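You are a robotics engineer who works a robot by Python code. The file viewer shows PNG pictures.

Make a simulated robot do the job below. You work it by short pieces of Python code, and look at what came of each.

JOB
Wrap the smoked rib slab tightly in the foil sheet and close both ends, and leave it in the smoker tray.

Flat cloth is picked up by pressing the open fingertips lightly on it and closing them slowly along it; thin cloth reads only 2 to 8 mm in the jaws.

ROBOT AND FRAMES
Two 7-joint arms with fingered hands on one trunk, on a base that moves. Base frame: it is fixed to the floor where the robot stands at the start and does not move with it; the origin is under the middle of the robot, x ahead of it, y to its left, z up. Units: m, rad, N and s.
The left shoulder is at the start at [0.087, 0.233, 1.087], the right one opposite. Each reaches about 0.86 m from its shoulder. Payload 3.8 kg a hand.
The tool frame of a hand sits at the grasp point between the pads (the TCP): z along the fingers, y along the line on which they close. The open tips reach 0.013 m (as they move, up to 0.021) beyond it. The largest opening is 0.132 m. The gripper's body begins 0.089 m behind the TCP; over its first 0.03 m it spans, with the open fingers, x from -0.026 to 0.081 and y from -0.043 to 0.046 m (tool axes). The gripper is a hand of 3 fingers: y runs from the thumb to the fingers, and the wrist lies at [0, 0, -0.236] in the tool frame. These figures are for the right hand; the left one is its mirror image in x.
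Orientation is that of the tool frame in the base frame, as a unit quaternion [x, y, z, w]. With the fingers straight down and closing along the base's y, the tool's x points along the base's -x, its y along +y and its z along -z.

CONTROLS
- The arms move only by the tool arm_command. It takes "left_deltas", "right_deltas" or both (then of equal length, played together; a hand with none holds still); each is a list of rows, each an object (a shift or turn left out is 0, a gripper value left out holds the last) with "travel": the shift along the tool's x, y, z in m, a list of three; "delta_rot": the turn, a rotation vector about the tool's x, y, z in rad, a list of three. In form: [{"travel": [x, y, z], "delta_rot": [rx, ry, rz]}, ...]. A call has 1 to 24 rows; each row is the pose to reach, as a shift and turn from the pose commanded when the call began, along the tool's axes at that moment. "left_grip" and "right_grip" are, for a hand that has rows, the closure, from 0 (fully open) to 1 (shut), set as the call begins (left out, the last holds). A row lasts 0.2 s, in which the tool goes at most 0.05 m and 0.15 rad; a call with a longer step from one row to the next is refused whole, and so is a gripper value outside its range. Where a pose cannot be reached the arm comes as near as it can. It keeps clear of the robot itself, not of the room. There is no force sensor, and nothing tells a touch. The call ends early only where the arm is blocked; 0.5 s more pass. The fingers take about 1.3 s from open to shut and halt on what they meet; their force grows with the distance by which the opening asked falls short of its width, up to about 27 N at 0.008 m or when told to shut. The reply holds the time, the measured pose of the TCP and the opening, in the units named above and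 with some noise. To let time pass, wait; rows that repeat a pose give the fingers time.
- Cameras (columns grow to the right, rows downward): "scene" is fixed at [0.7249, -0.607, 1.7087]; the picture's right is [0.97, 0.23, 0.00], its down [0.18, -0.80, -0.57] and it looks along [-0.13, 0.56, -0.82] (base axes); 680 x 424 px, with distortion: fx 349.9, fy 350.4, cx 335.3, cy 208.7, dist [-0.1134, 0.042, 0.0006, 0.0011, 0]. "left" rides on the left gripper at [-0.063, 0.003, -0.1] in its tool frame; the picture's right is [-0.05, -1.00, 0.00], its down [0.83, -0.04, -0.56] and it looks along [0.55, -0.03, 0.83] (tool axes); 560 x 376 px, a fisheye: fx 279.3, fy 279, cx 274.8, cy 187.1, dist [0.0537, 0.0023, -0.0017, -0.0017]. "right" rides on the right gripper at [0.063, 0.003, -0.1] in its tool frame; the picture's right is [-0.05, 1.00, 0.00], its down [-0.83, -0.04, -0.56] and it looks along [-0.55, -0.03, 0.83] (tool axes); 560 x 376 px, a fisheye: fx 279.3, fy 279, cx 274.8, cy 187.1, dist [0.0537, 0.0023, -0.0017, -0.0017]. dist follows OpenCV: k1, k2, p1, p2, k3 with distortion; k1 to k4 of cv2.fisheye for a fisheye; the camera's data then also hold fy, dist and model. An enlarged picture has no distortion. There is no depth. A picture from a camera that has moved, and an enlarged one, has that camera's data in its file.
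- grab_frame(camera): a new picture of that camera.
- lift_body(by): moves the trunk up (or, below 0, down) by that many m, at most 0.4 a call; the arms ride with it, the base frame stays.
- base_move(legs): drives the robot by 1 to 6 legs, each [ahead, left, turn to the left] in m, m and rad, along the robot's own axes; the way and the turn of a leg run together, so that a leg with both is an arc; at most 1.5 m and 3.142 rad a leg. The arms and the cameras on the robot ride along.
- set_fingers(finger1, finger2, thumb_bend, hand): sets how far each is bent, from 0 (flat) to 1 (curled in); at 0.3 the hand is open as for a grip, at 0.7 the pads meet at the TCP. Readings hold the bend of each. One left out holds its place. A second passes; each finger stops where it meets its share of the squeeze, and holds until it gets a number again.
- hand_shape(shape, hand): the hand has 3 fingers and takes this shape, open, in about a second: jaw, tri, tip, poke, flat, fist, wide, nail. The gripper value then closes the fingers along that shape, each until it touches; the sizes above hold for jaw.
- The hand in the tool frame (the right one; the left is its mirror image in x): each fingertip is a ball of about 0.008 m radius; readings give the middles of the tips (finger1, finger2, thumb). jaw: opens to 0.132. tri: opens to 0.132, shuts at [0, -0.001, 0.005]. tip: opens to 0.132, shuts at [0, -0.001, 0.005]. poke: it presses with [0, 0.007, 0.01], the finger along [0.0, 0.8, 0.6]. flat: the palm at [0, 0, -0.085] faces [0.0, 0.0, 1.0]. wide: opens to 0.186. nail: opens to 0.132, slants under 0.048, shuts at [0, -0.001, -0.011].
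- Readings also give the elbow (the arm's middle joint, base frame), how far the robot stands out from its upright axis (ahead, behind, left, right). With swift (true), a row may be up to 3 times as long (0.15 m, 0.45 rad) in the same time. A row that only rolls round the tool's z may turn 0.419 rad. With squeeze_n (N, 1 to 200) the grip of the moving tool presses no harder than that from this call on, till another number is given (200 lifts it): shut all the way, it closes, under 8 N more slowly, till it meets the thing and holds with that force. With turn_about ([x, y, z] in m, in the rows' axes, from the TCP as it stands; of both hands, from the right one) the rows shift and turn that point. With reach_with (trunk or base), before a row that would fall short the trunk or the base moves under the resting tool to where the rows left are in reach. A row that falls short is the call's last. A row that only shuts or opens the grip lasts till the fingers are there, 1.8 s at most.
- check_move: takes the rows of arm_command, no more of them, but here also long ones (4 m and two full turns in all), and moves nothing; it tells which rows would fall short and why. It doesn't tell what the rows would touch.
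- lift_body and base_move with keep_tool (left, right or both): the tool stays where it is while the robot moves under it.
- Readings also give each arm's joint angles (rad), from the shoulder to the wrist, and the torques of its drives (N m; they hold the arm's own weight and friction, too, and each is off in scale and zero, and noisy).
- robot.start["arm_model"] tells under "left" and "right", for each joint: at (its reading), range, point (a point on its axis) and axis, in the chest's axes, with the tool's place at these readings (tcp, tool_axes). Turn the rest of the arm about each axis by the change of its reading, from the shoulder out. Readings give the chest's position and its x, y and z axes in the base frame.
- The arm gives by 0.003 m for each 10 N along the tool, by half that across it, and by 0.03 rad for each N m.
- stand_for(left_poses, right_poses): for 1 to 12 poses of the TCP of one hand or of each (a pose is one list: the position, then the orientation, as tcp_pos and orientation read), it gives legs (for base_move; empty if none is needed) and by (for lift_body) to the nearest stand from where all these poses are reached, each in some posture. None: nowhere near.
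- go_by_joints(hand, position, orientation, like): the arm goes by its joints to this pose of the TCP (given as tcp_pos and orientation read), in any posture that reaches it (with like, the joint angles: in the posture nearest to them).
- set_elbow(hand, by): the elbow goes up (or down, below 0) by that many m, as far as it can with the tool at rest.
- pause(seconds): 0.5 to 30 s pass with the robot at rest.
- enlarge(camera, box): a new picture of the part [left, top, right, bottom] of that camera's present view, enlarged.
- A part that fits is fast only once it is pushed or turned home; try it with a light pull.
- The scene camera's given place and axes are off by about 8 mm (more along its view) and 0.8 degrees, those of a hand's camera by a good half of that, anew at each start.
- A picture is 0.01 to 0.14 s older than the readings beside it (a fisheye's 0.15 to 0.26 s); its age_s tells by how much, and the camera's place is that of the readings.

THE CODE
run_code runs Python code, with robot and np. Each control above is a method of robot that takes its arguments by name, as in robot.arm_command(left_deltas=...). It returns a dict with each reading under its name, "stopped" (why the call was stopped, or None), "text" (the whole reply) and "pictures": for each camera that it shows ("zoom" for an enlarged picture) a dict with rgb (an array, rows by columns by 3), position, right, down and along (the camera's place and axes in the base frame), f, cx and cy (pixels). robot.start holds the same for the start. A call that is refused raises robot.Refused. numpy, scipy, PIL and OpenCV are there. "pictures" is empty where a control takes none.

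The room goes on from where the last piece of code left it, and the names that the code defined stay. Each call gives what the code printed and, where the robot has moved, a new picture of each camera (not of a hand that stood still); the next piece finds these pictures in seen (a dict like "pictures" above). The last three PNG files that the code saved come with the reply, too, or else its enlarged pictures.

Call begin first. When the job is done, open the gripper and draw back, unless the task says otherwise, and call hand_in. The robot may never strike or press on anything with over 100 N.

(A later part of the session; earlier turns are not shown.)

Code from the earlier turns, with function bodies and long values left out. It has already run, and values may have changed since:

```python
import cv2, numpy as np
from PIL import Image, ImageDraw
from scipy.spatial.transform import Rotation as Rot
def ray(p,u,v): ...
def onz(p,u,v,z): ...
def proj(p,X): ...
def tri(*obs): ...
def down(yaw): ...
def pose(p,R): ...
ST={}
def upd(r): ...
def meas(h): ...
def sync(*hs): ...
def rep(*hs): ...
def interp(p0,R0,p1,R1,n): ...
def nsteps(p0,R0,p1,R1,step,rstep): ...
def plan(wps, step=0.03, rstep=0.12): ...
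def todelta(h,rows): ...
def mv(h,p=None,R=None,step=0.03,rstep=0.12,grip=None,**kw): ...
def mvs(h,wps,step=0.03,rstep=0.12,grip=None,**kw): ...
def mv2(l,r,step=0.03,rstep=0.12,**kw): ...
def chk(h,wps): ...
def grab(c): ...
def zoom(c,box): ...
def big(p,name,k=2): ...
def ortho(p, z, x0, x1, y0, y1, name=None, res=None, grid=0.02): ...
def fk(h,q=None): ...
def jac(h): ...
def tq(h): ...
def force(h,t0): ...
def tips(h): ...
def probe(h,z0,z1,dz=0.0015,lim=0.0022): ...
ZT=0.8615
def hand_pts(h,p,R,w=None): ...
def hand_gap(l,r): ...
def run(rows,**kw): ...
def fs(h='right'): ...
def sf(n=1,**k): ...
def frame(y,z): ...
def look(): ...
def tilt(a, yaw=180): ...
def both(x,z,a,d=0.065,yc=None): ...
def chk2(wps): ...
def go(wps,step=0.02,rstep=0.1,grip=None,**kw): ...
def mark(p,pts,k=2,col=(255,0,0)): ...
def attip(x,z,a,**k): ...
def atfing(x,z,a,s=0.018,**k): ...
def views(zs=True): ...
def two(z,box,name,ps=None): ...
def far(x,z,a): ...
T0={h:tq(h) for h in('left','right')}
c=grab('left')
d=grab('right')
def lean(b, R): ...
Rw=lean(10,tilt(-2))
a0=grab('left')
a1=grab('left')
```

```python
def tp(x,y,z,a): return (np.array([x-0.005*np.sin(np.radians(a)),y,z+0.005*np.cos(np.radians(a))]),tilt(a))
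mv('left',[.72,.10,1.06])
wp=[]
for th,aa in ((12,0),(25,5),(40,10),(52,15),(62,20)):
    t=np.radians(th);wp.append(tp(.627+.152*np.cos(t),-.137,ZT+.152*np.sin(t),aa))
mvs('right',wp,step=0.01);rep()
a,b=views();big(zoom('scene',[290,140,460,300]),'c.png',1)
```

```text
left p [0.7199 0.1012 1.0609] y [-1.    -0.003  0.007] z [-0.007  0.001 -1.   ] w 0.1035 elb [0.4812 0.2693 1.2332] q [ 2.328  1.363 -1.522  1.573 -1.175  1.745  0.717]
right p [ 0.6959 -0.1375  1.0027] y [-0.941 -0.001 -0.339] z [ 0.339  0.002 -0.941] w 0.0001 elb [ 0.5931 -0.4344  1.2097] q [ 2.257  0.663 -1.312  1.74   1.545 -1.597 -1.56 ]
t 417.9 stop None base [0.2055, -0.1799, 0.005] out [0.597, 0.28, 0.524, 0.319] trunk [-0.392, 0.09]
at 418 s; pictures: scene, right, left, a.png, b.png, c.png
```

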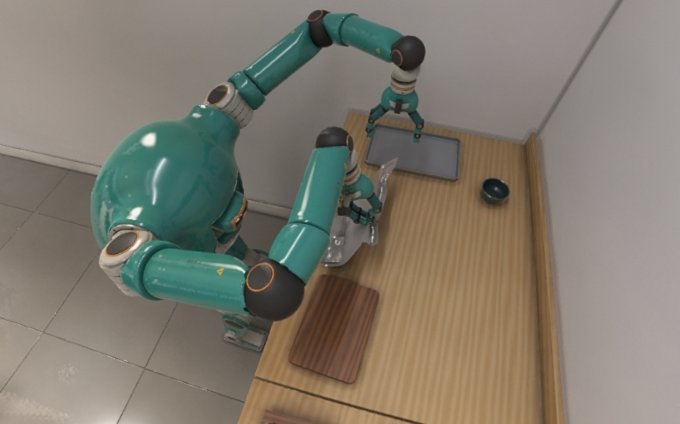

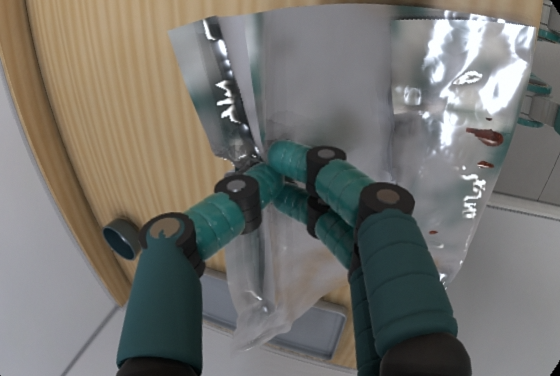

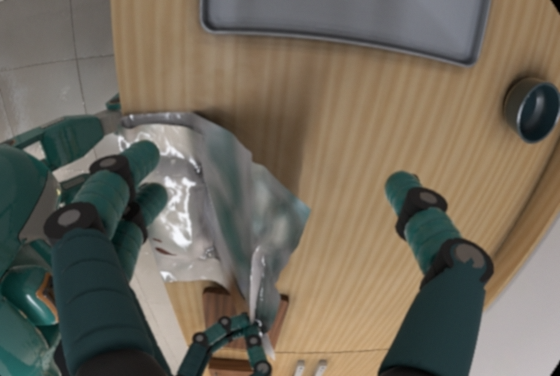

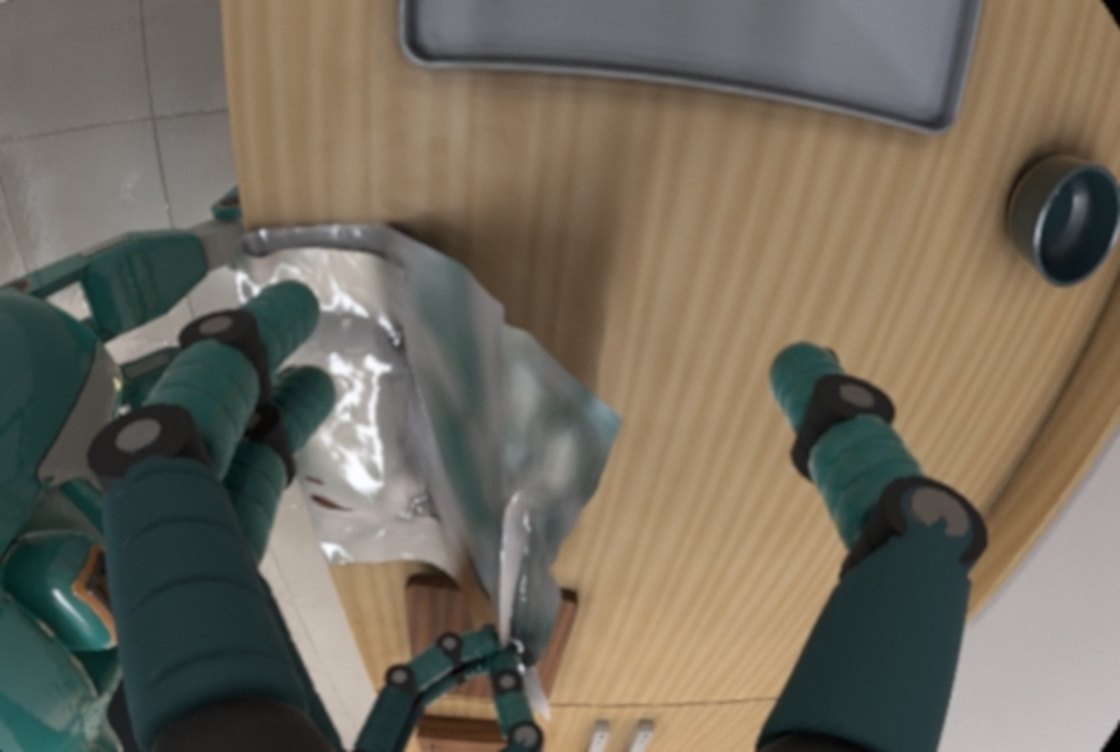

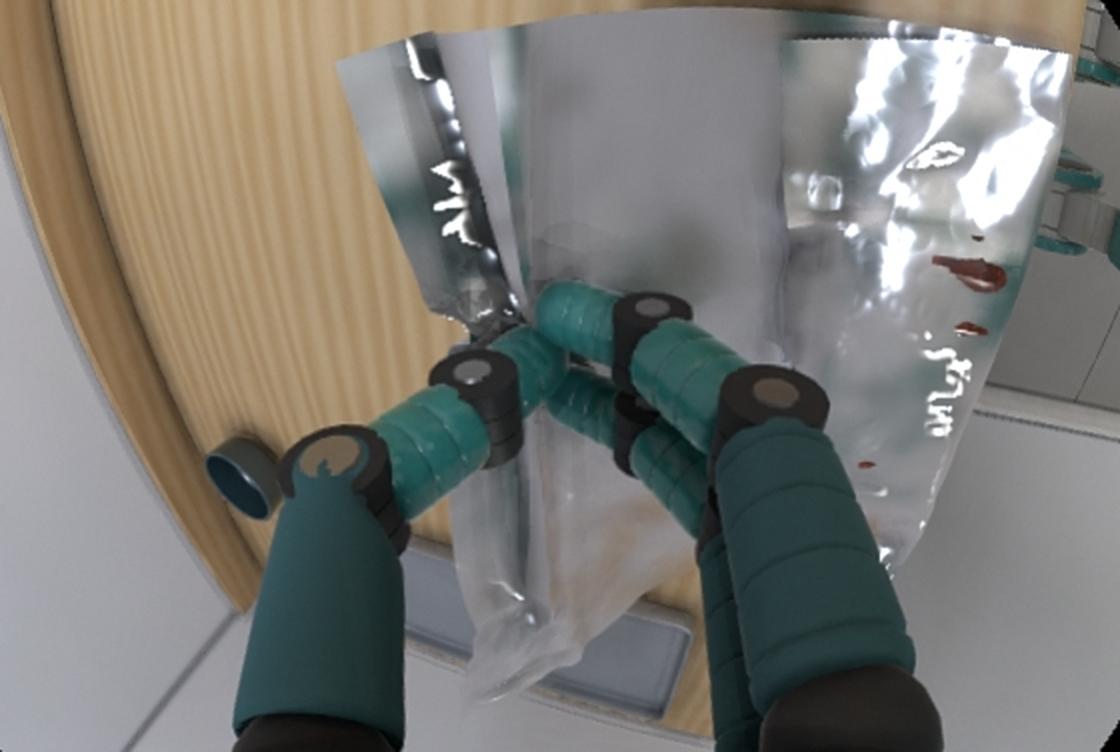

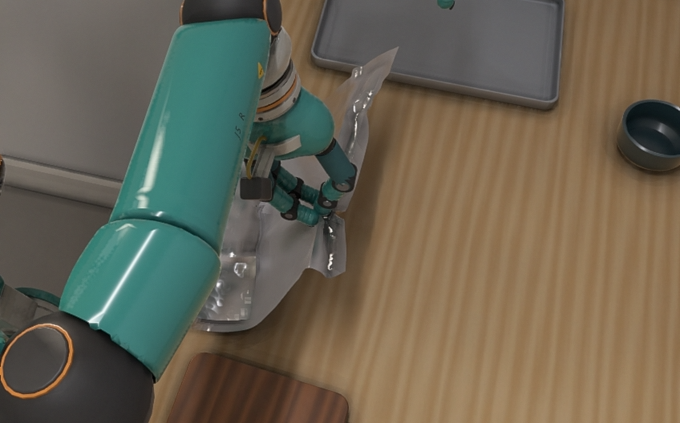

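```python
sc=zoom('scene',[290,140,460,300])
def tri_poly(p1,pts1,p2,poly2,k1=2,k2=2):
    poly2=np.array(poly2,float);dense=np.vstack([np.linspace(poly2[i],poly2[i+1],40) for i in range(len(poly2)-1)])
    for u,v in pts1:
        best=min((tri((p1,u/k1,v/k1),(p2,uu/k2,vv/k2)) for uu,vv in dense),key=lambda r:r[1][0]);print((u,v),best)
print('left corner',tri((a,310,209),(b,232.5,354),(sc,398,47)),tri((a,310,209),(b,232.5,354)))
print('right corner',tri((b,169,31),(sc,345,270)),tri((a,275,359),(b,169,31),(sc,345,270)))
tri_poly(a,[(620,418),(605,470),(580,520),(552,572),(560,595),(555,630),(535,662)],sc,[(398,47),(385,75),(368,108),(368,135),(360,170),(345,210)],2,1)
tri_poly(b,[(465,708),(472,650),(460,590),(450,520)],sc,[(398,47),(385,75),(368,108),(368,135),(360,170),(345,210)],2,1)
```

```text
left corner (array([0.7441, 0.0571, 1.0205]), [0.0025, 0.0055, 0.0053]) (array([0.7446, 0.0516, 1.0168]), [0.0011, 0.0011])
right corner (array([ 0.7317, -0.2006,  1.01  ]), [0.001, 0.001]) (array([ 0.7327, -0.2018,  1.0132]), [0.0039, 0.0029, 0.0021])
(620, 418) (array([0.7434, 0.0586, 1.0265]), [0.0005, 0.0005])
(605, 470) (array([0.7407, 0.0421, 1.0324]), [0.0001, 0.0001])
(580, 520) (array([0.7351, 0.0154, 1.0301]), [0.0, 0.0])
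(552, 572) (array([ 0.7272, -0.0184,  1.0283]), [0.0, 0.0])
(560, 595) (array([ 0.73  , -0.0163,  1.0405]), [0.0, 0.0])
(555, 630) (array([ 0.7289, -0.0282,  1.0488]), [0.0, 0.0])
(535, 662) (array([ 0.7236, -0.1248,  1.0133]), [0.0, 0.0])
(465, 708) (array([0.7372, 0.0327, 1.0225]), [0.0, 0.0])
(472, 650) (array([ 0.7248, -0.0251,  1.0206]), [0.0, 0.0])
(460, 590) (array([ 0.7292, -0.0482,  1.0121]), [0.0001, 0.0001])
(450, 520) (array([ 0.7284, -0.0797,  1.0088]), [0.0001, 0.0001])
at 418 s; pictures: 458_zoom.png
```

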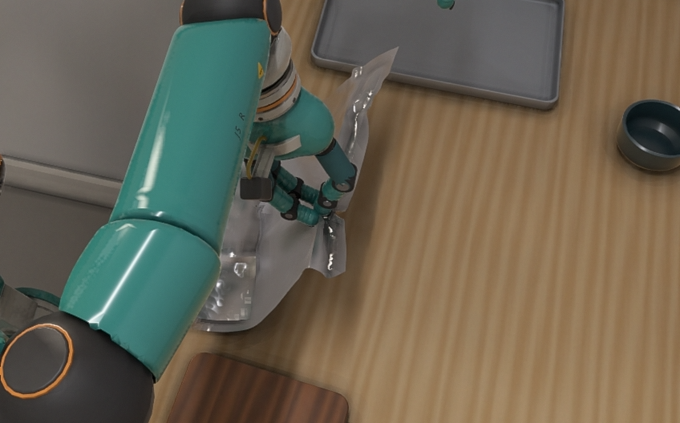

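```python
chk('left',[tp(.74,-.008,1.06,-20),tp(.722,-.008,1.011,-20)])
mv('left',*tp(.742,-.008,1.062,-20),grip=0.7)
mv('left',*tp(.722,-.008,1.009,-20),step=0.008);rep('left')
a,b=views()
```

```text
every row is in reach
left fingertips at the last pose, as now bent (base frame): [[0.663, 0.004, 1.032], [0.664, -0.02, 1.031], [0.778, -0.008, 0.991]]
 err left [ 0.0004 -0.0041 -0.001 ] 0.007
left p [ 0.7226 -0.0084  1.0131] y [-0.938 -0.004  0.345] z [-0.345  0.005 -0.938] w 0.0397 elb [0.562  0.1668 1.2282] q [ 2.321  0.955 -1.698  1.237 -0.906  1.819  0.744]
t 421.9 stop None base [0.2055, -0.1799, 0.005] out [0.663, 0.28, 0.422, 0.319] trunk [-0.392, 0.09]
at 422 s; pictures: scene, left, a.png, b.png
```

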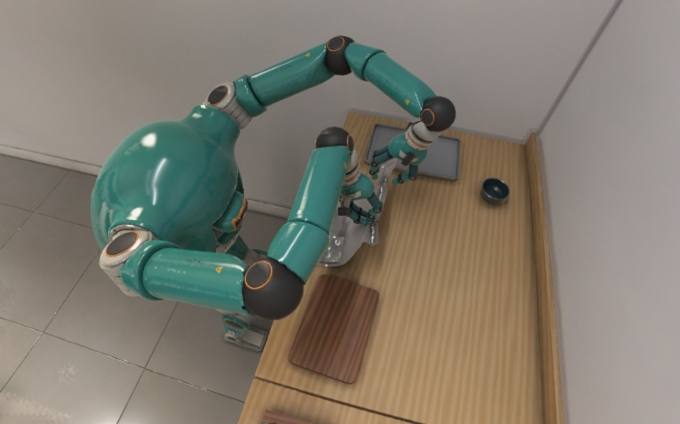

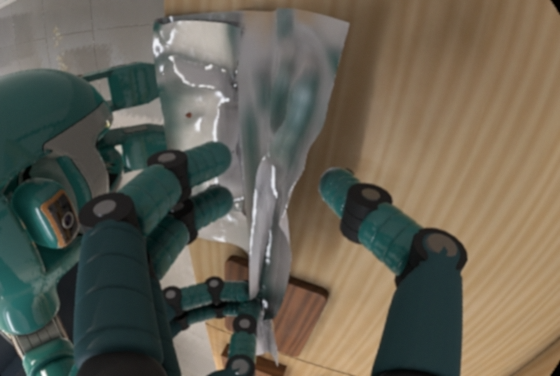

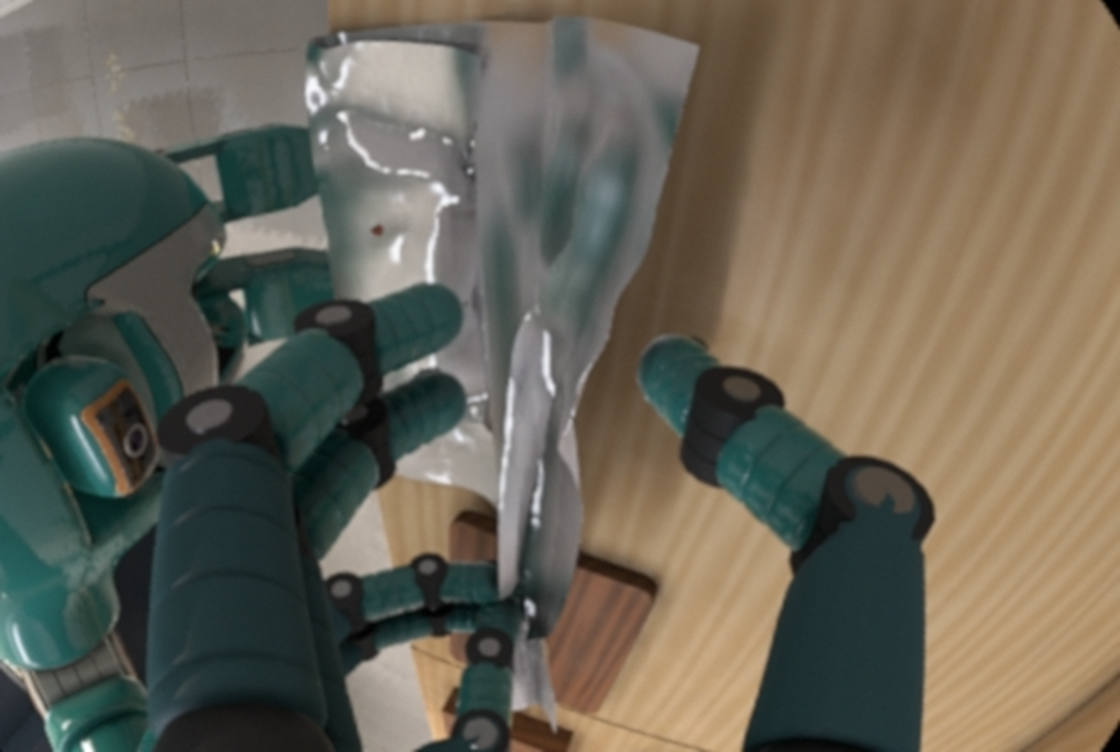

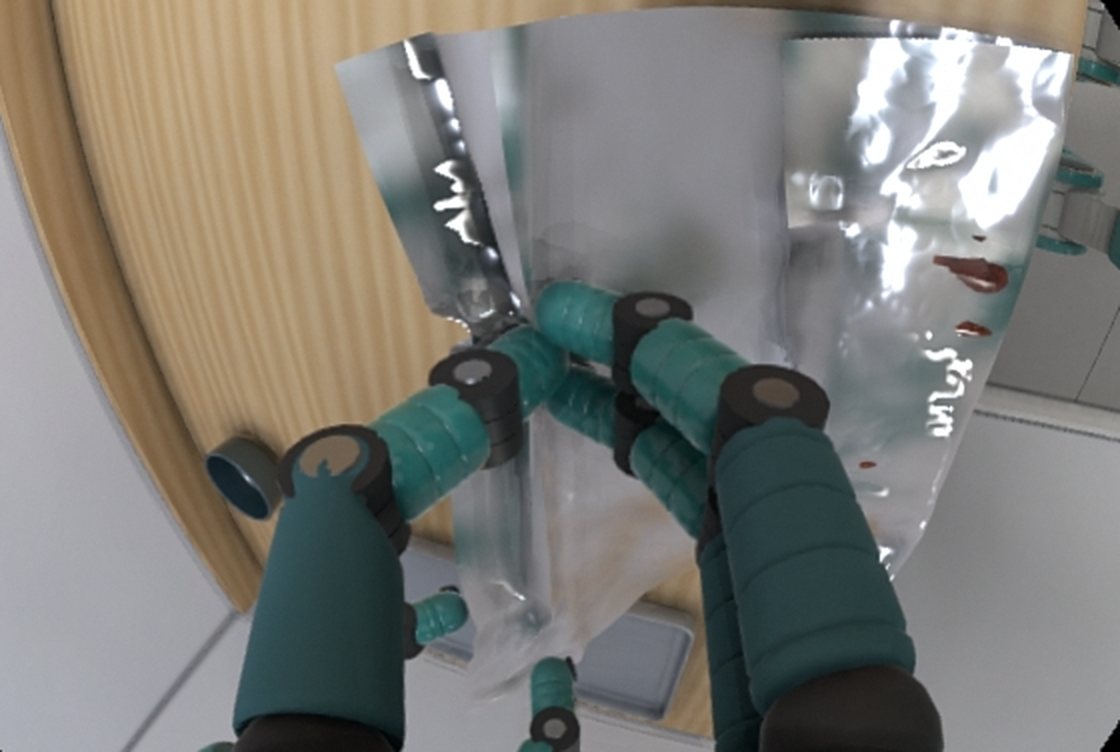

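```python
mv('left',*tp(.721,-.008,1.005,-20),step=0.004)
mv('left',grip=1.0,squeeze_n=6);mv('left');mv('left');fs('left')
c=grab('left');d=grab('right')
mv('right',grip=0.8);mv('right')
mv('right',*tp(.70,-.14,1.06,0),step=0.01)
mv('right',*tp(.735,-.145,1.065,-10),grip=0.65);rep()
a,b=views();sc=zoom('scene',[290,140,460,300]);Image.fromarray(np.hstack([c['rgb'],d['rgb']])).save('c.png')
```

```text
[0.71, 0.7, 0.7] [[-0.012, 0.0056, 0.0069], [0.0115, 0.0055, 0.0072], [0.0006, -0.0054, 0.005]] 0.0 jaw None
left p [ 0.7208 -0.008   1.009 ] y [-0.938 -0.001  0.347] z [-0.347  0.004 -0.938] w 0.0 elb [0.561  0.1639 1.2299] q [ 2.286  0.951 -1.705  1.246 -0.911  1.792  0.738]
right p [ 0.734  -0.1442  1.0682] y [-0.984 -0.002  0.179] z [-0.179  0.004 -0.984] w 0.0467 elb [ 0.5905 -0.3614  1.2193] q [ 2.297  0.433 -1.251  0.831  1.918 -1.934 -2.149]
t 430.1 stop None base [0.2055, -0.1799, 0.005] out [0.662, 0.28, 0.423, 0.301] trunk [-0.392, 0.09]
at 432 s; pictures: scene, right, left, a.png, b.png, c.png
```

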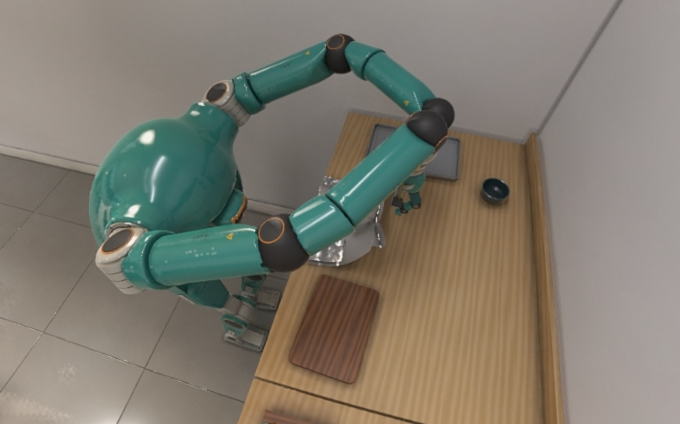

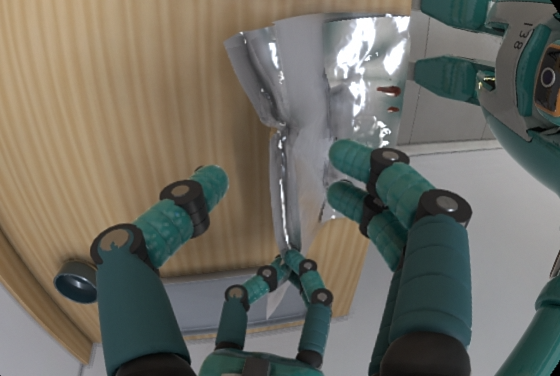

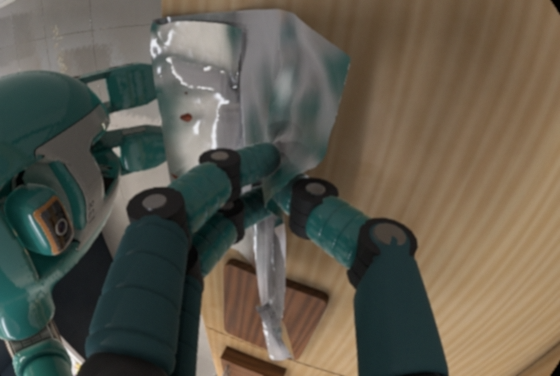

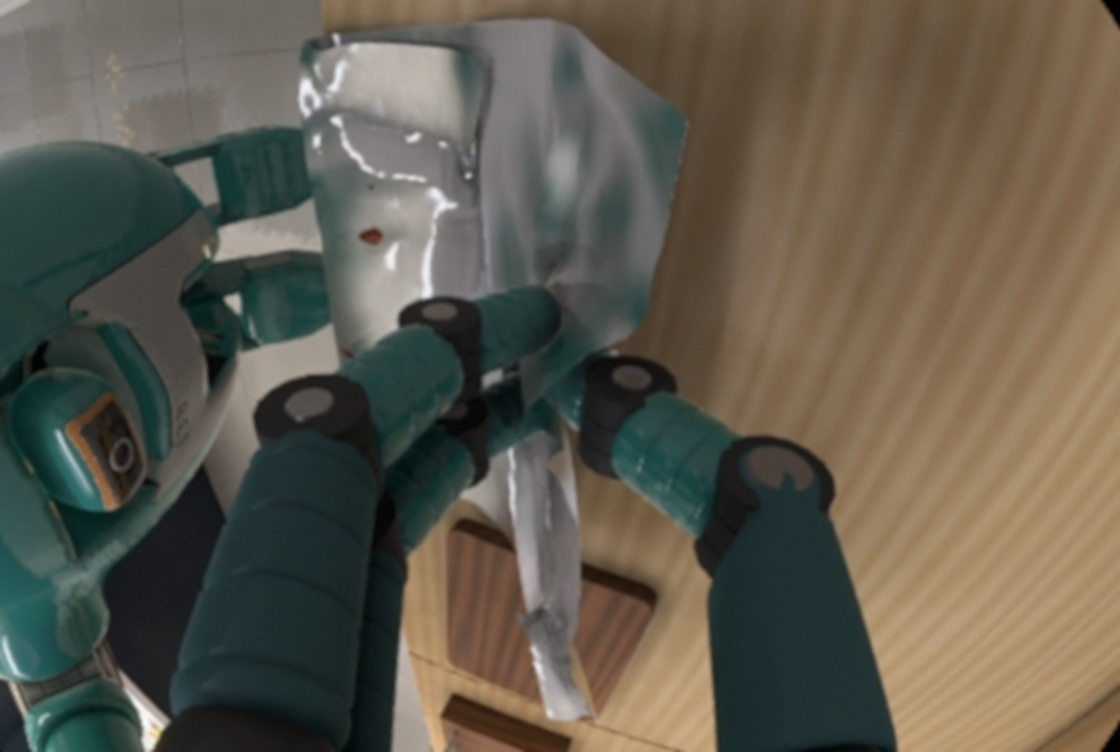

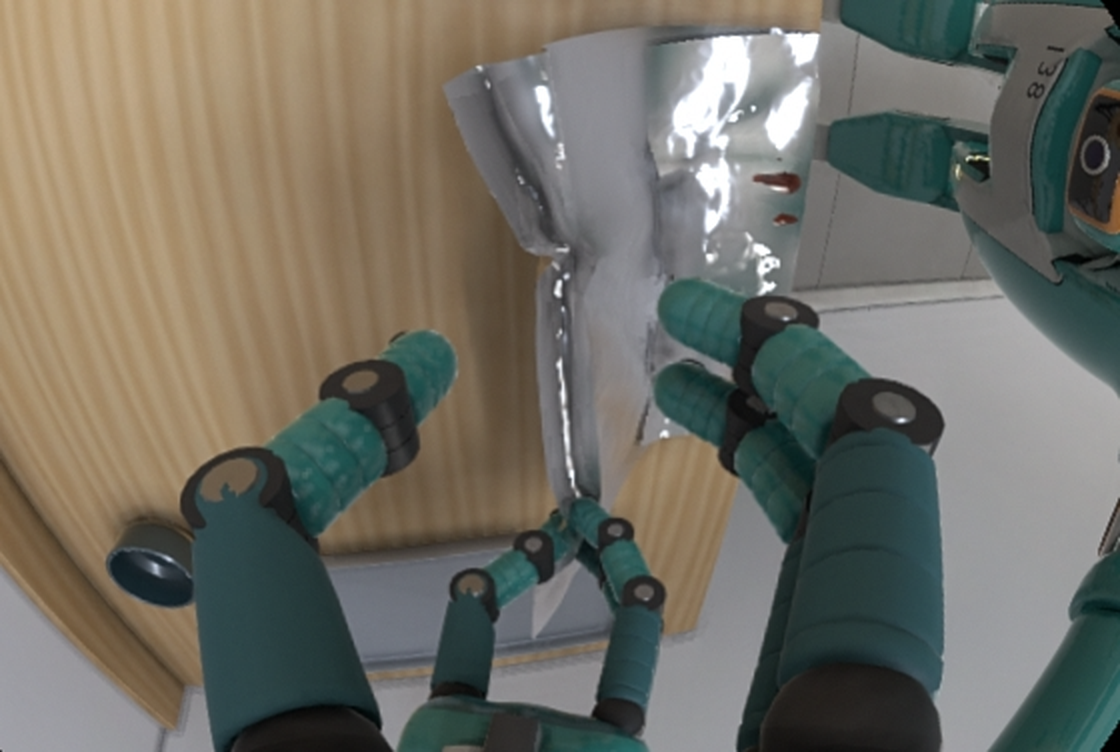

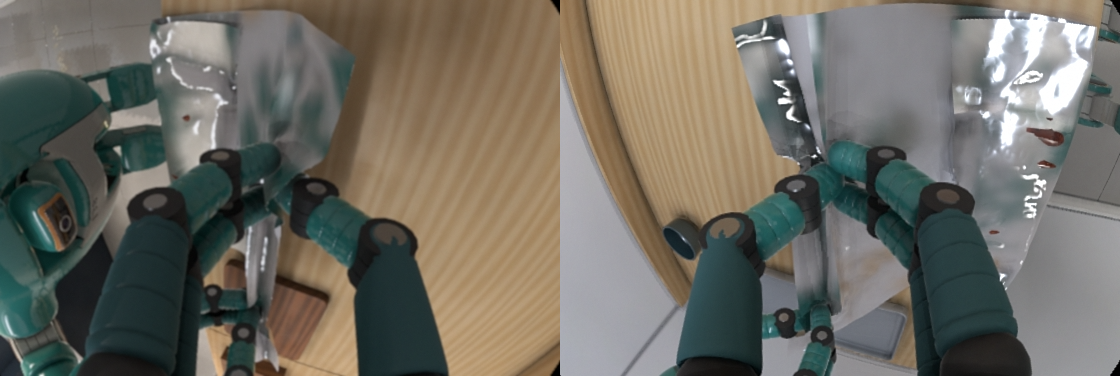

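```python
print('corner',tri((a,296,358.5),(b,221.5,45)))
print('kink',tri((a,262.5,310),(b,279,126)))
tri_poly(b,[(538,290),(540,360),(548,440)],a,[(575,440),(580,520),(580,600),(572,660)])
tri_poly(b,[(530,245),(490,170)],a,[(572,660),(592,717)])
tri_poly(b,[(562,290),(565,380),(570,460)],a,[(512,450),(515,520),(525,610)])
big(zoom('right',[200,20,360,280]),'c.png',1)
big(zoom('left',[220,200,340,376]),'b.png',1)
```

```text
corner (array([ 0.7492, -0.1932,  0.9998]), [0.0015, 0.0015])
kink (array([ 0.7159, -0.1362,  0.995 ]), [0.0031, 0.0031])
(538, 290) (array([ 0.7229, -0.1101,  0.9667]), [0.0, 0.0])
(540, 360) (array([ 0.7263, -0.0879,  0.9838]), [0.0, 0.0])
(548, 440) (array([ 0.7269, -0.0572,  0.9966]), [0.0, 0.0])
(530, 245) (array([ 0.7318, -0.143 ,  1.0018]), [0.0026, 0.0026])
(490, 170) (array([ 0.7394, -0.1676,  0.9985]), [0.0, 0.0])
(562, 290) (array([ 0.7163, -0.1235,  0.9983]), [0.0025, 0.0025])
(565, 380) (array([ 0.7207, -0.0975,  1.0141]), [0.0013, 0.0013])
(570, 460) (array([ 0.7237, -0.0728,  1.0271]), [0.0, 0.0])
at 435 s; pictures: c.png, b.png
```

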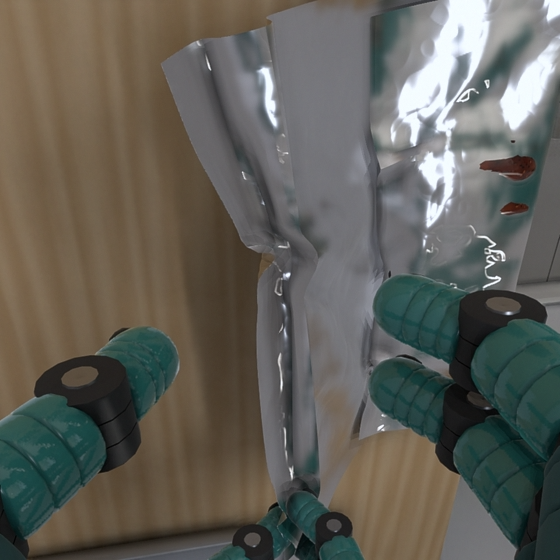

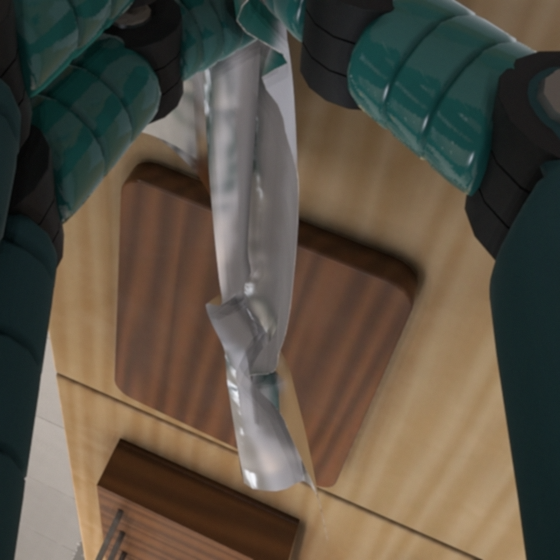

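```python
mv('right',*tp(.69,-.17,1.095,-5))
wp=[]
for th,aa in ((65,-18),(75,-12),(85,-5),(92,0)):
    t=np.radians(th);wp.append(tp(.627+.170*np.cos(t),-.009,ZT+.170*np.sin(t),aa))
mvs('left',wp,step=0.008)
mv('right',*tp(.66,-.17,1.085,-5));rep()
a,b=views();sc=zoom('scene',[270,130,440,290]);big(sc,'c.png',1)
```

```text
left p [ 0.6203 -0.0104  1.0357] y [-1.     0.003  0.001] z [-0.001 -0.001 -1.   ] w 0.0 elb [0.4797 0.2544 1.2693] q [ 2.457  1.314 -1.625  2.026 -1.065  1.522  1.166]
right p [ 0.6595 -0.1732  1.0888] y [-0.996 -0.004  0.088] z [-0.088  0.003 -0.996] w 0.0465 elb [ 0.574  -0.4465  1.2611] q [ 2.372  0.719 -1.321  1.429  2.082 -1.772 -1.84 ]
t 443.0 stop None base [0.2055, -0.18, 0.005] out [0.53, 0.28, 0.505, 0.329] trunk [-0.4, 0.082]
at 445 s; pictures: scene, right, left, a.png, b.png, c.png
```

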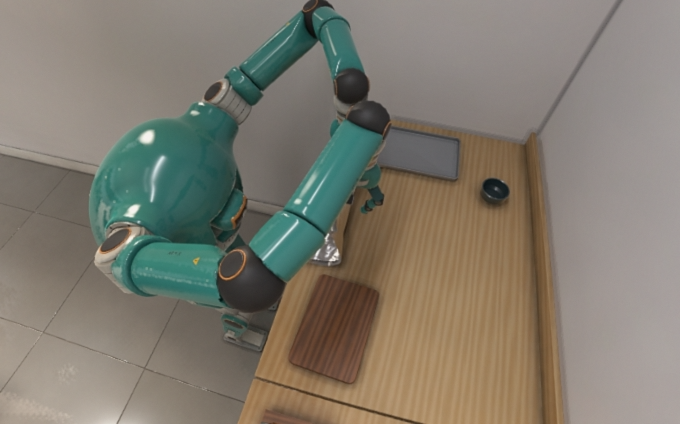

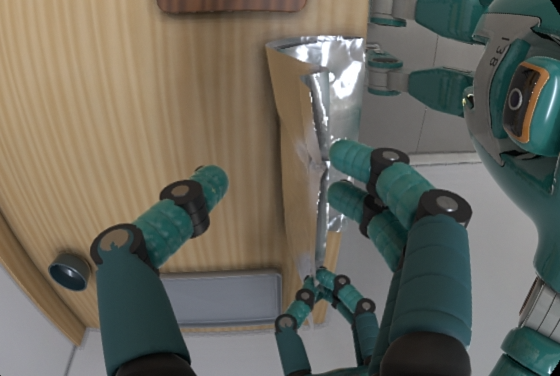

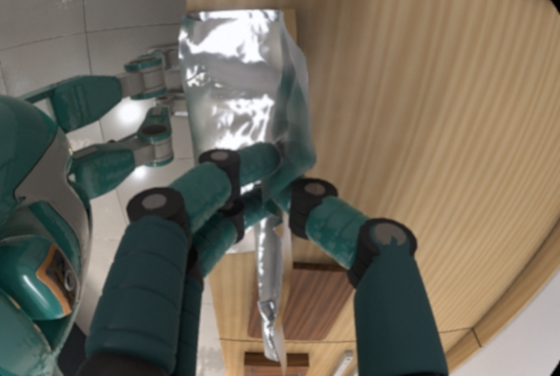

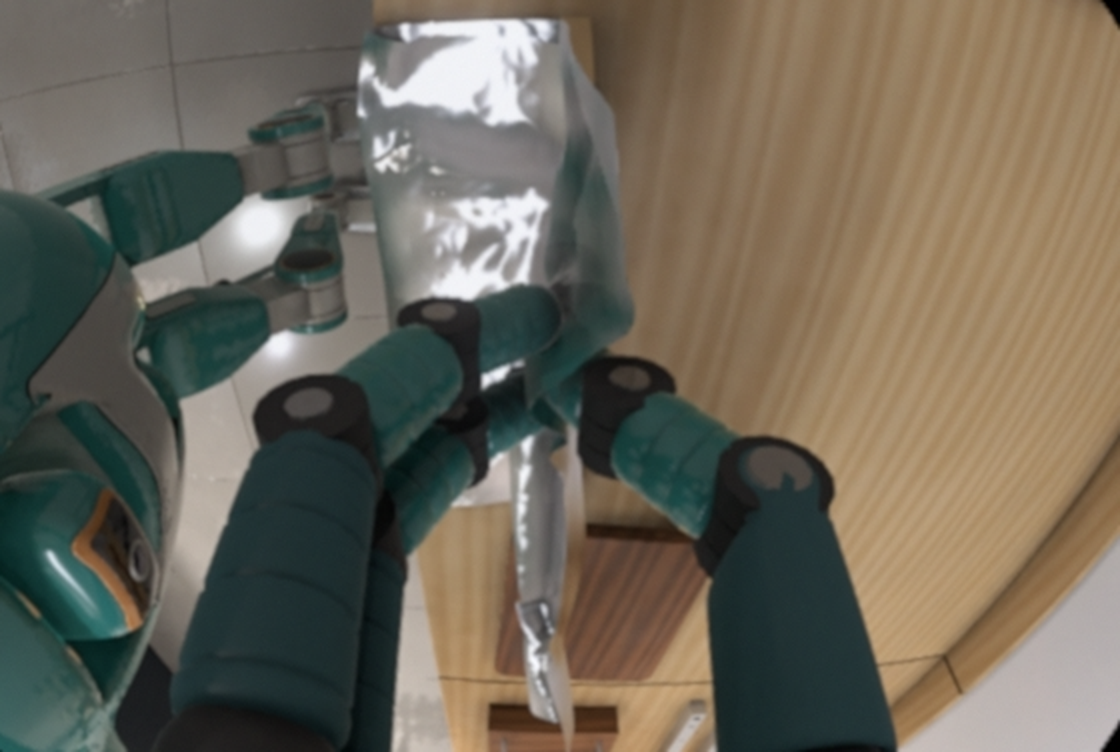

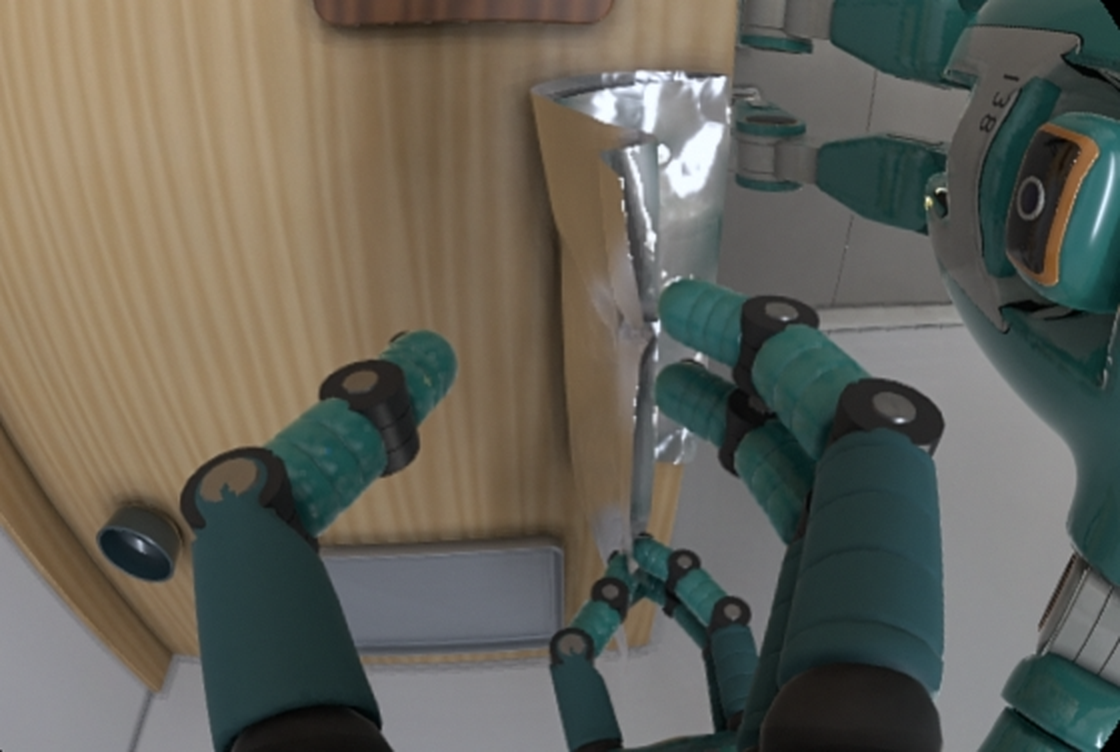

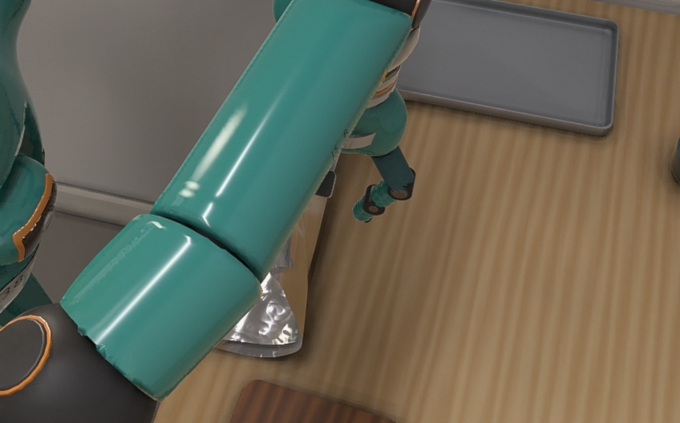

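```python
print('corner',tri((a,285,374),(b,300,77.5)))
print('kink',tri((a,260,301),(b,326,162)))
print('ridge end',tri((a,267,355),(b,327,73)))
mv('right',*tp(.628,-.15,1.075,-5))
mv('right',*tp(.622,-.15,1.028,-5),step=0.008)
a,b=views();big(zoom('left',[220,230,340,376]),'c.png',1)
```

```text
corner (array([ 0.6402, -0.2058,  1.0475]), [0.0015, 0.0015])
kink (array([ 0.6157, -0.1354,  1.0134]), [0.0011, 0.0011])
ridge end (array([ 0.6226, -0.2041,  1.0299]), [0.0002, 0.0002])
at 452 s; pictures: scene, right, a.png, b.png, c.png
```

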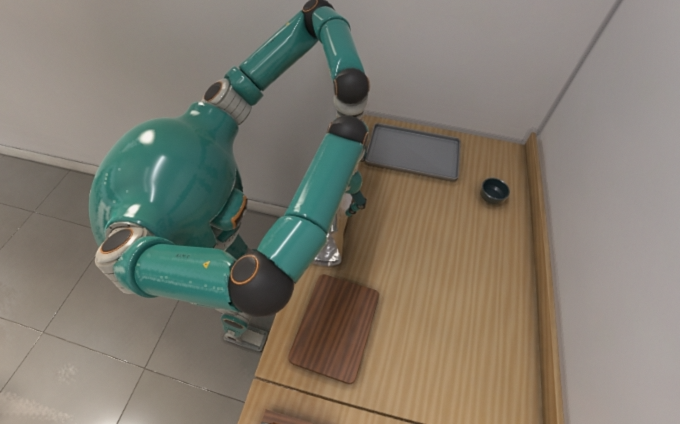

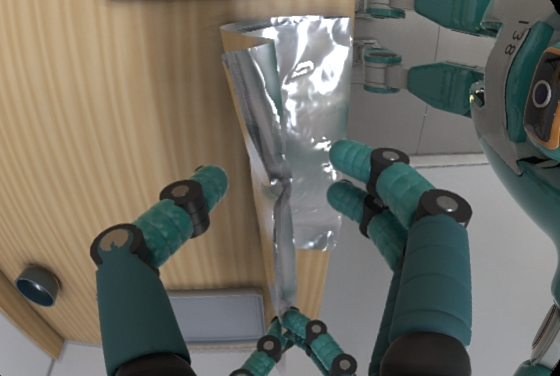

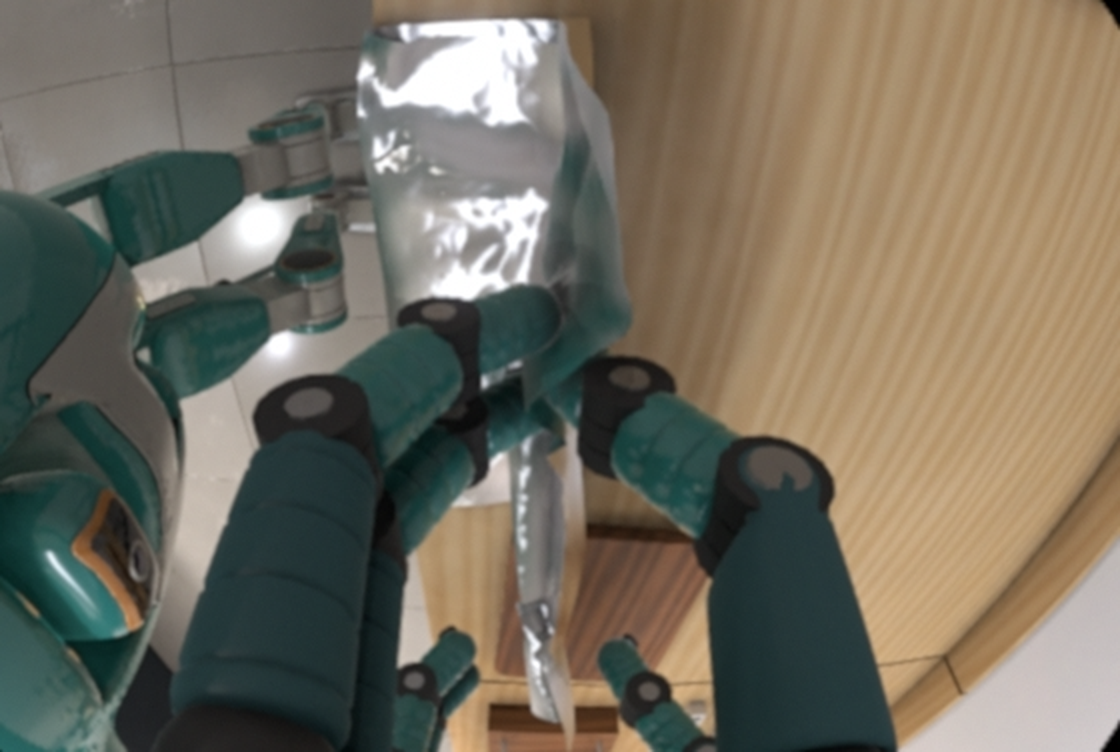

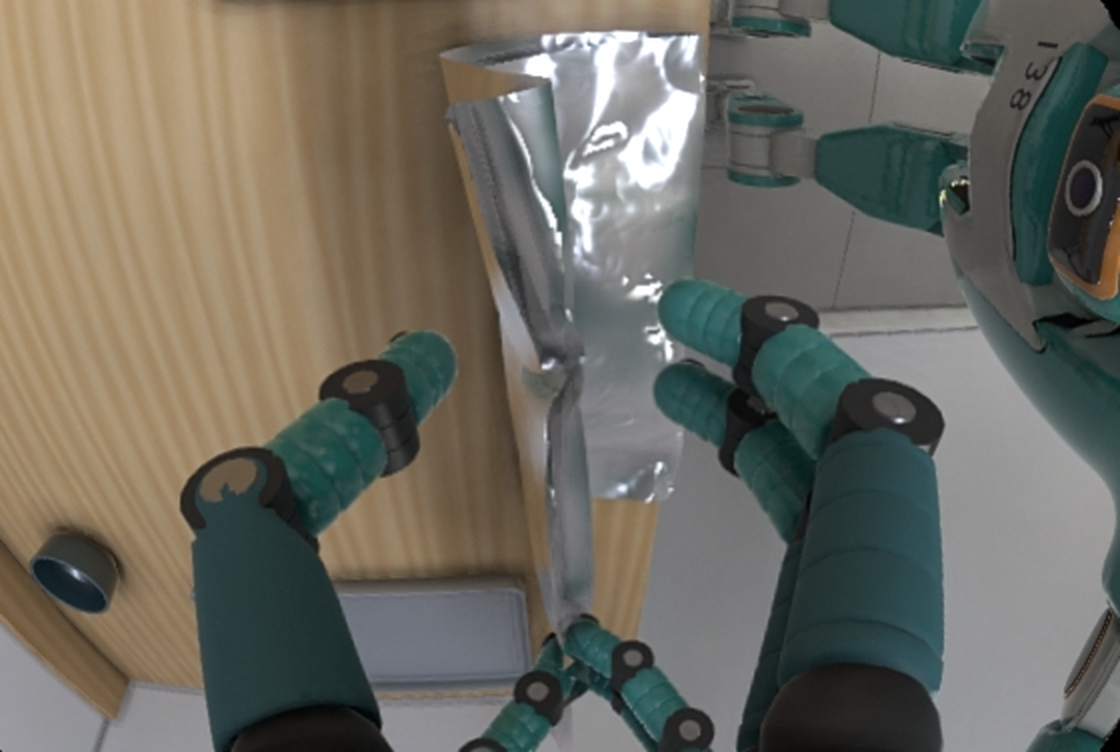

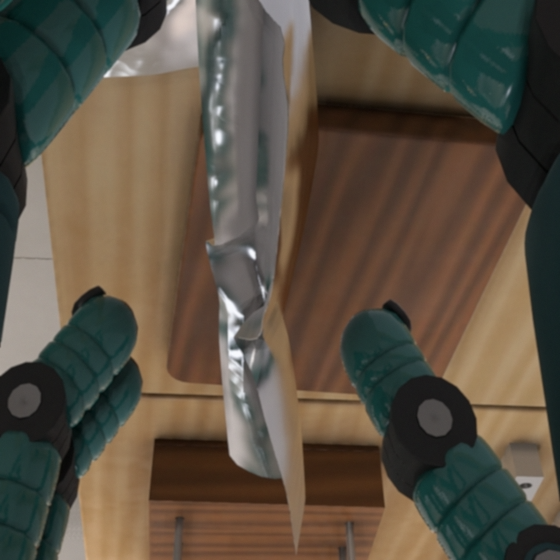

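```python
mv('right',*tp(.623,-.15,1.021,-5),step=0.004)
mv('right',grip=1.0,squeeze_n=6);mv('right');mv('right');fs('right')
c=grab('left');d=grab('right');T0={h:tq(h) for h in('left','right')}
mv('right',*tp(.621,-.15,1.030,0),step=0.003);print(force('right',T0['right']));rep()
a,b=views();Image.fromarray(np.hstack([c['rgb'],d['rgb']])).save('c.png')
```

```text
[0.72, 0.71, 0.7] [[0.0121, 0.0014, 0.0063], [-0.0119, 0.0031, 0.0064], [0.0, -0.0087, 0.0049]] 0.0 jaw None
[0.1934 0.0093 0.5969]
left p [ 0.6204 -0.0103  1.0355] y [-1.     0.003  0.003] z [-0.003  0.    -1.   ] w 0.0 elb [0.4797 0.2544 1.2693] q [ 2.457  1.314 -1.625  2.026 -1.065  1.522  1.166]
right p [ 0.6227 -0.1486  1.0348] y [-1.    -0.003  0.003] z [-0.003 -0.    -1.   ] w 0.0 elb [ 0.5787 -0.444   1.2479] q [ 2.335  0.707 -1.34   1.688  1.99  -1.611 -1.63 ]
t 461.1 stop None base [0.2055, -0.18, 0.005] out [0.472, 0.28, 0.505, 0.321] trunk [-0.4, 0.082]
at 462 s; pictures: scene, right, a.png, b.png, c.png
```

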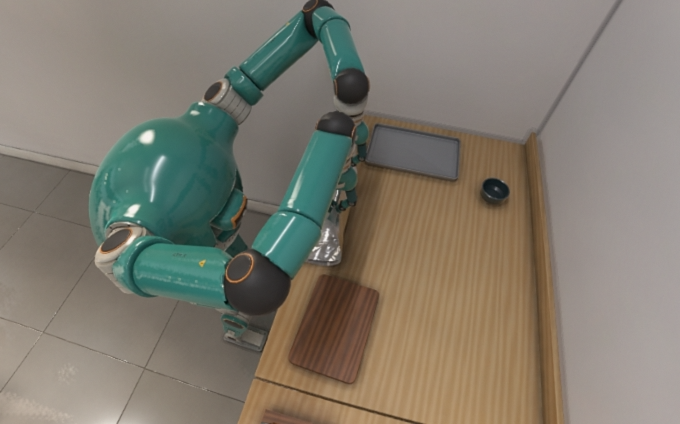

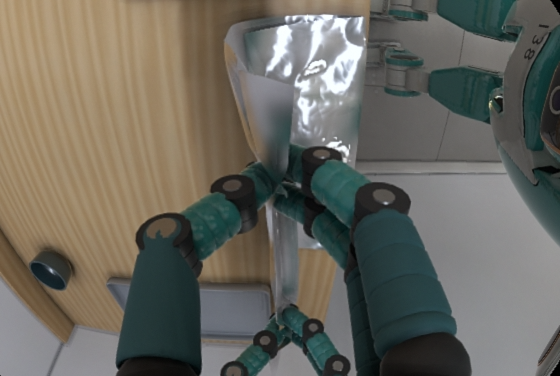

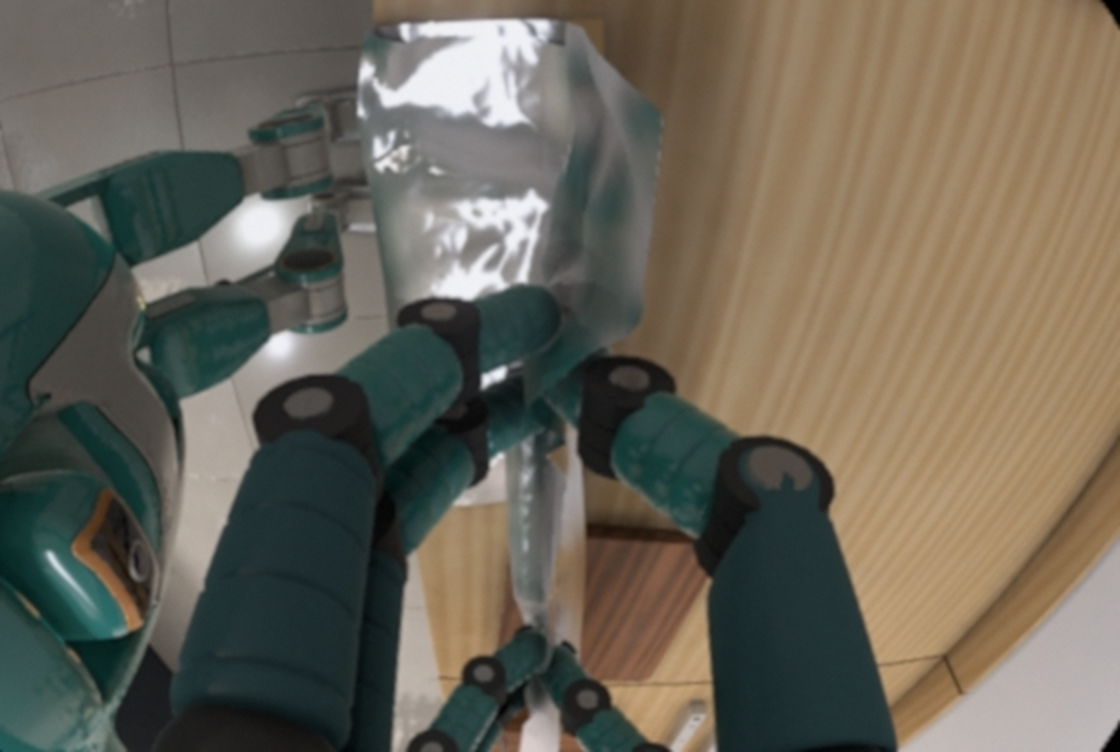

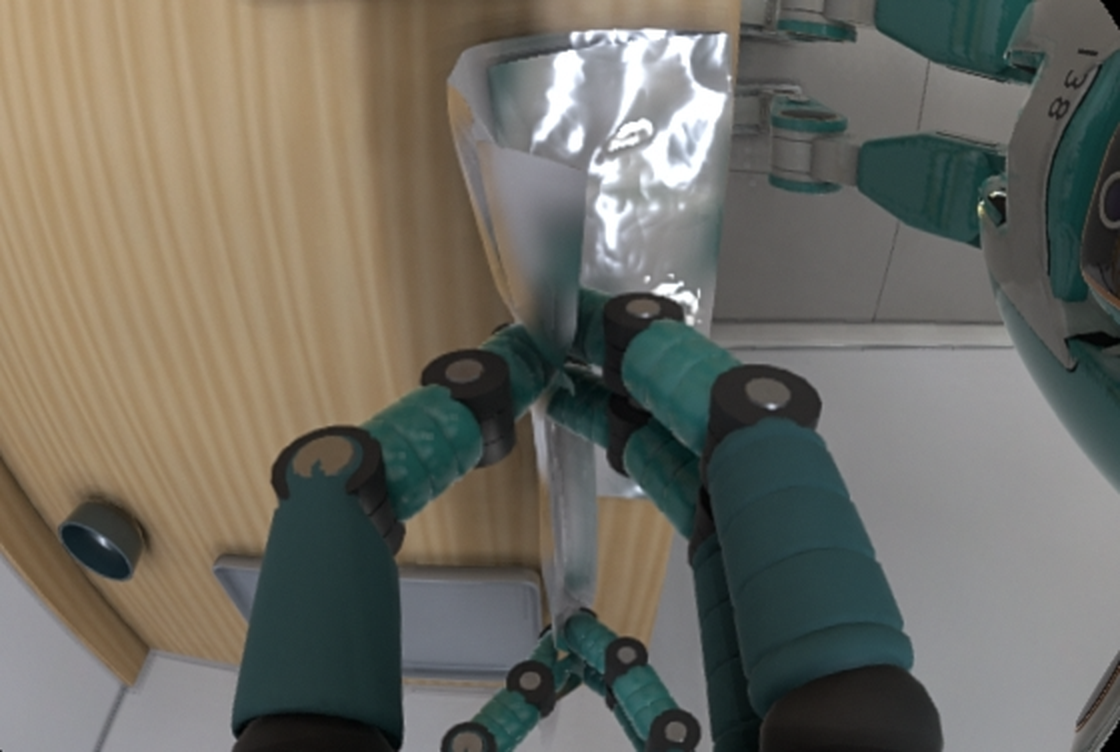

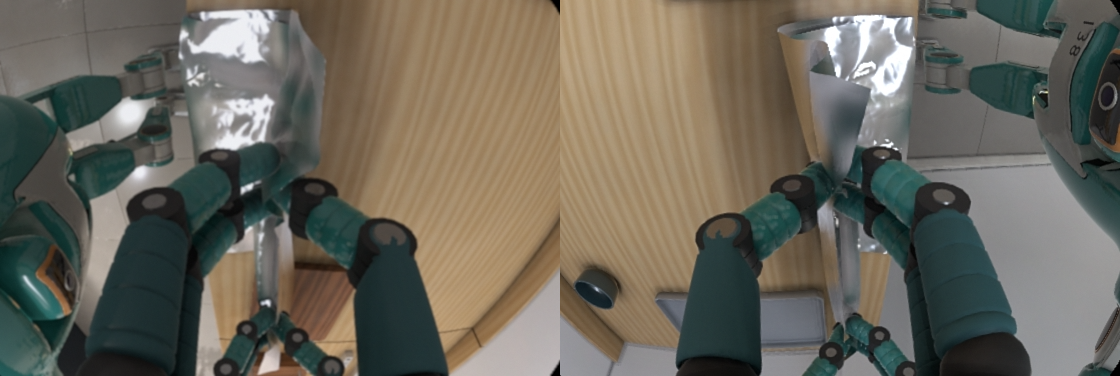

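```python
def lr(x,z,a,dz=0):
    return {'left':tp(x,-.009,z,a),'right':tp(x,-.150,z+dz,a)}
ims=[]
for z in (1.031,1.036,1.041):
    go([lr(.621,z,0)],step=0.002);go([lr(.621,z,0)])
    a=grab('left');b=grab('right');print(z,[force(h,T0[h]).round(1) for h in('left','right')])
    ims.append(np.hstack([np.array(ortho(p,.885,.50,.70,-.26,.10,res=0.0006)) for p in (a,b)]))
Image.fromarray(np.vstack(ims)).save('c.png')
```

```text
1.031 [array([-0.4,  1.4,  1.3]), array([-0.2, -1.5,  1.7])]
1.036 [array([-0.4,  0.9,  0.5]), array([-0.3,  0.1,  0.8])]
1.041 [array([-0.3,  0.5,  0.5]), array([-0.8, -0.8,  0.9])]
at 471 s; pictures: scene, right, left, c.png
```

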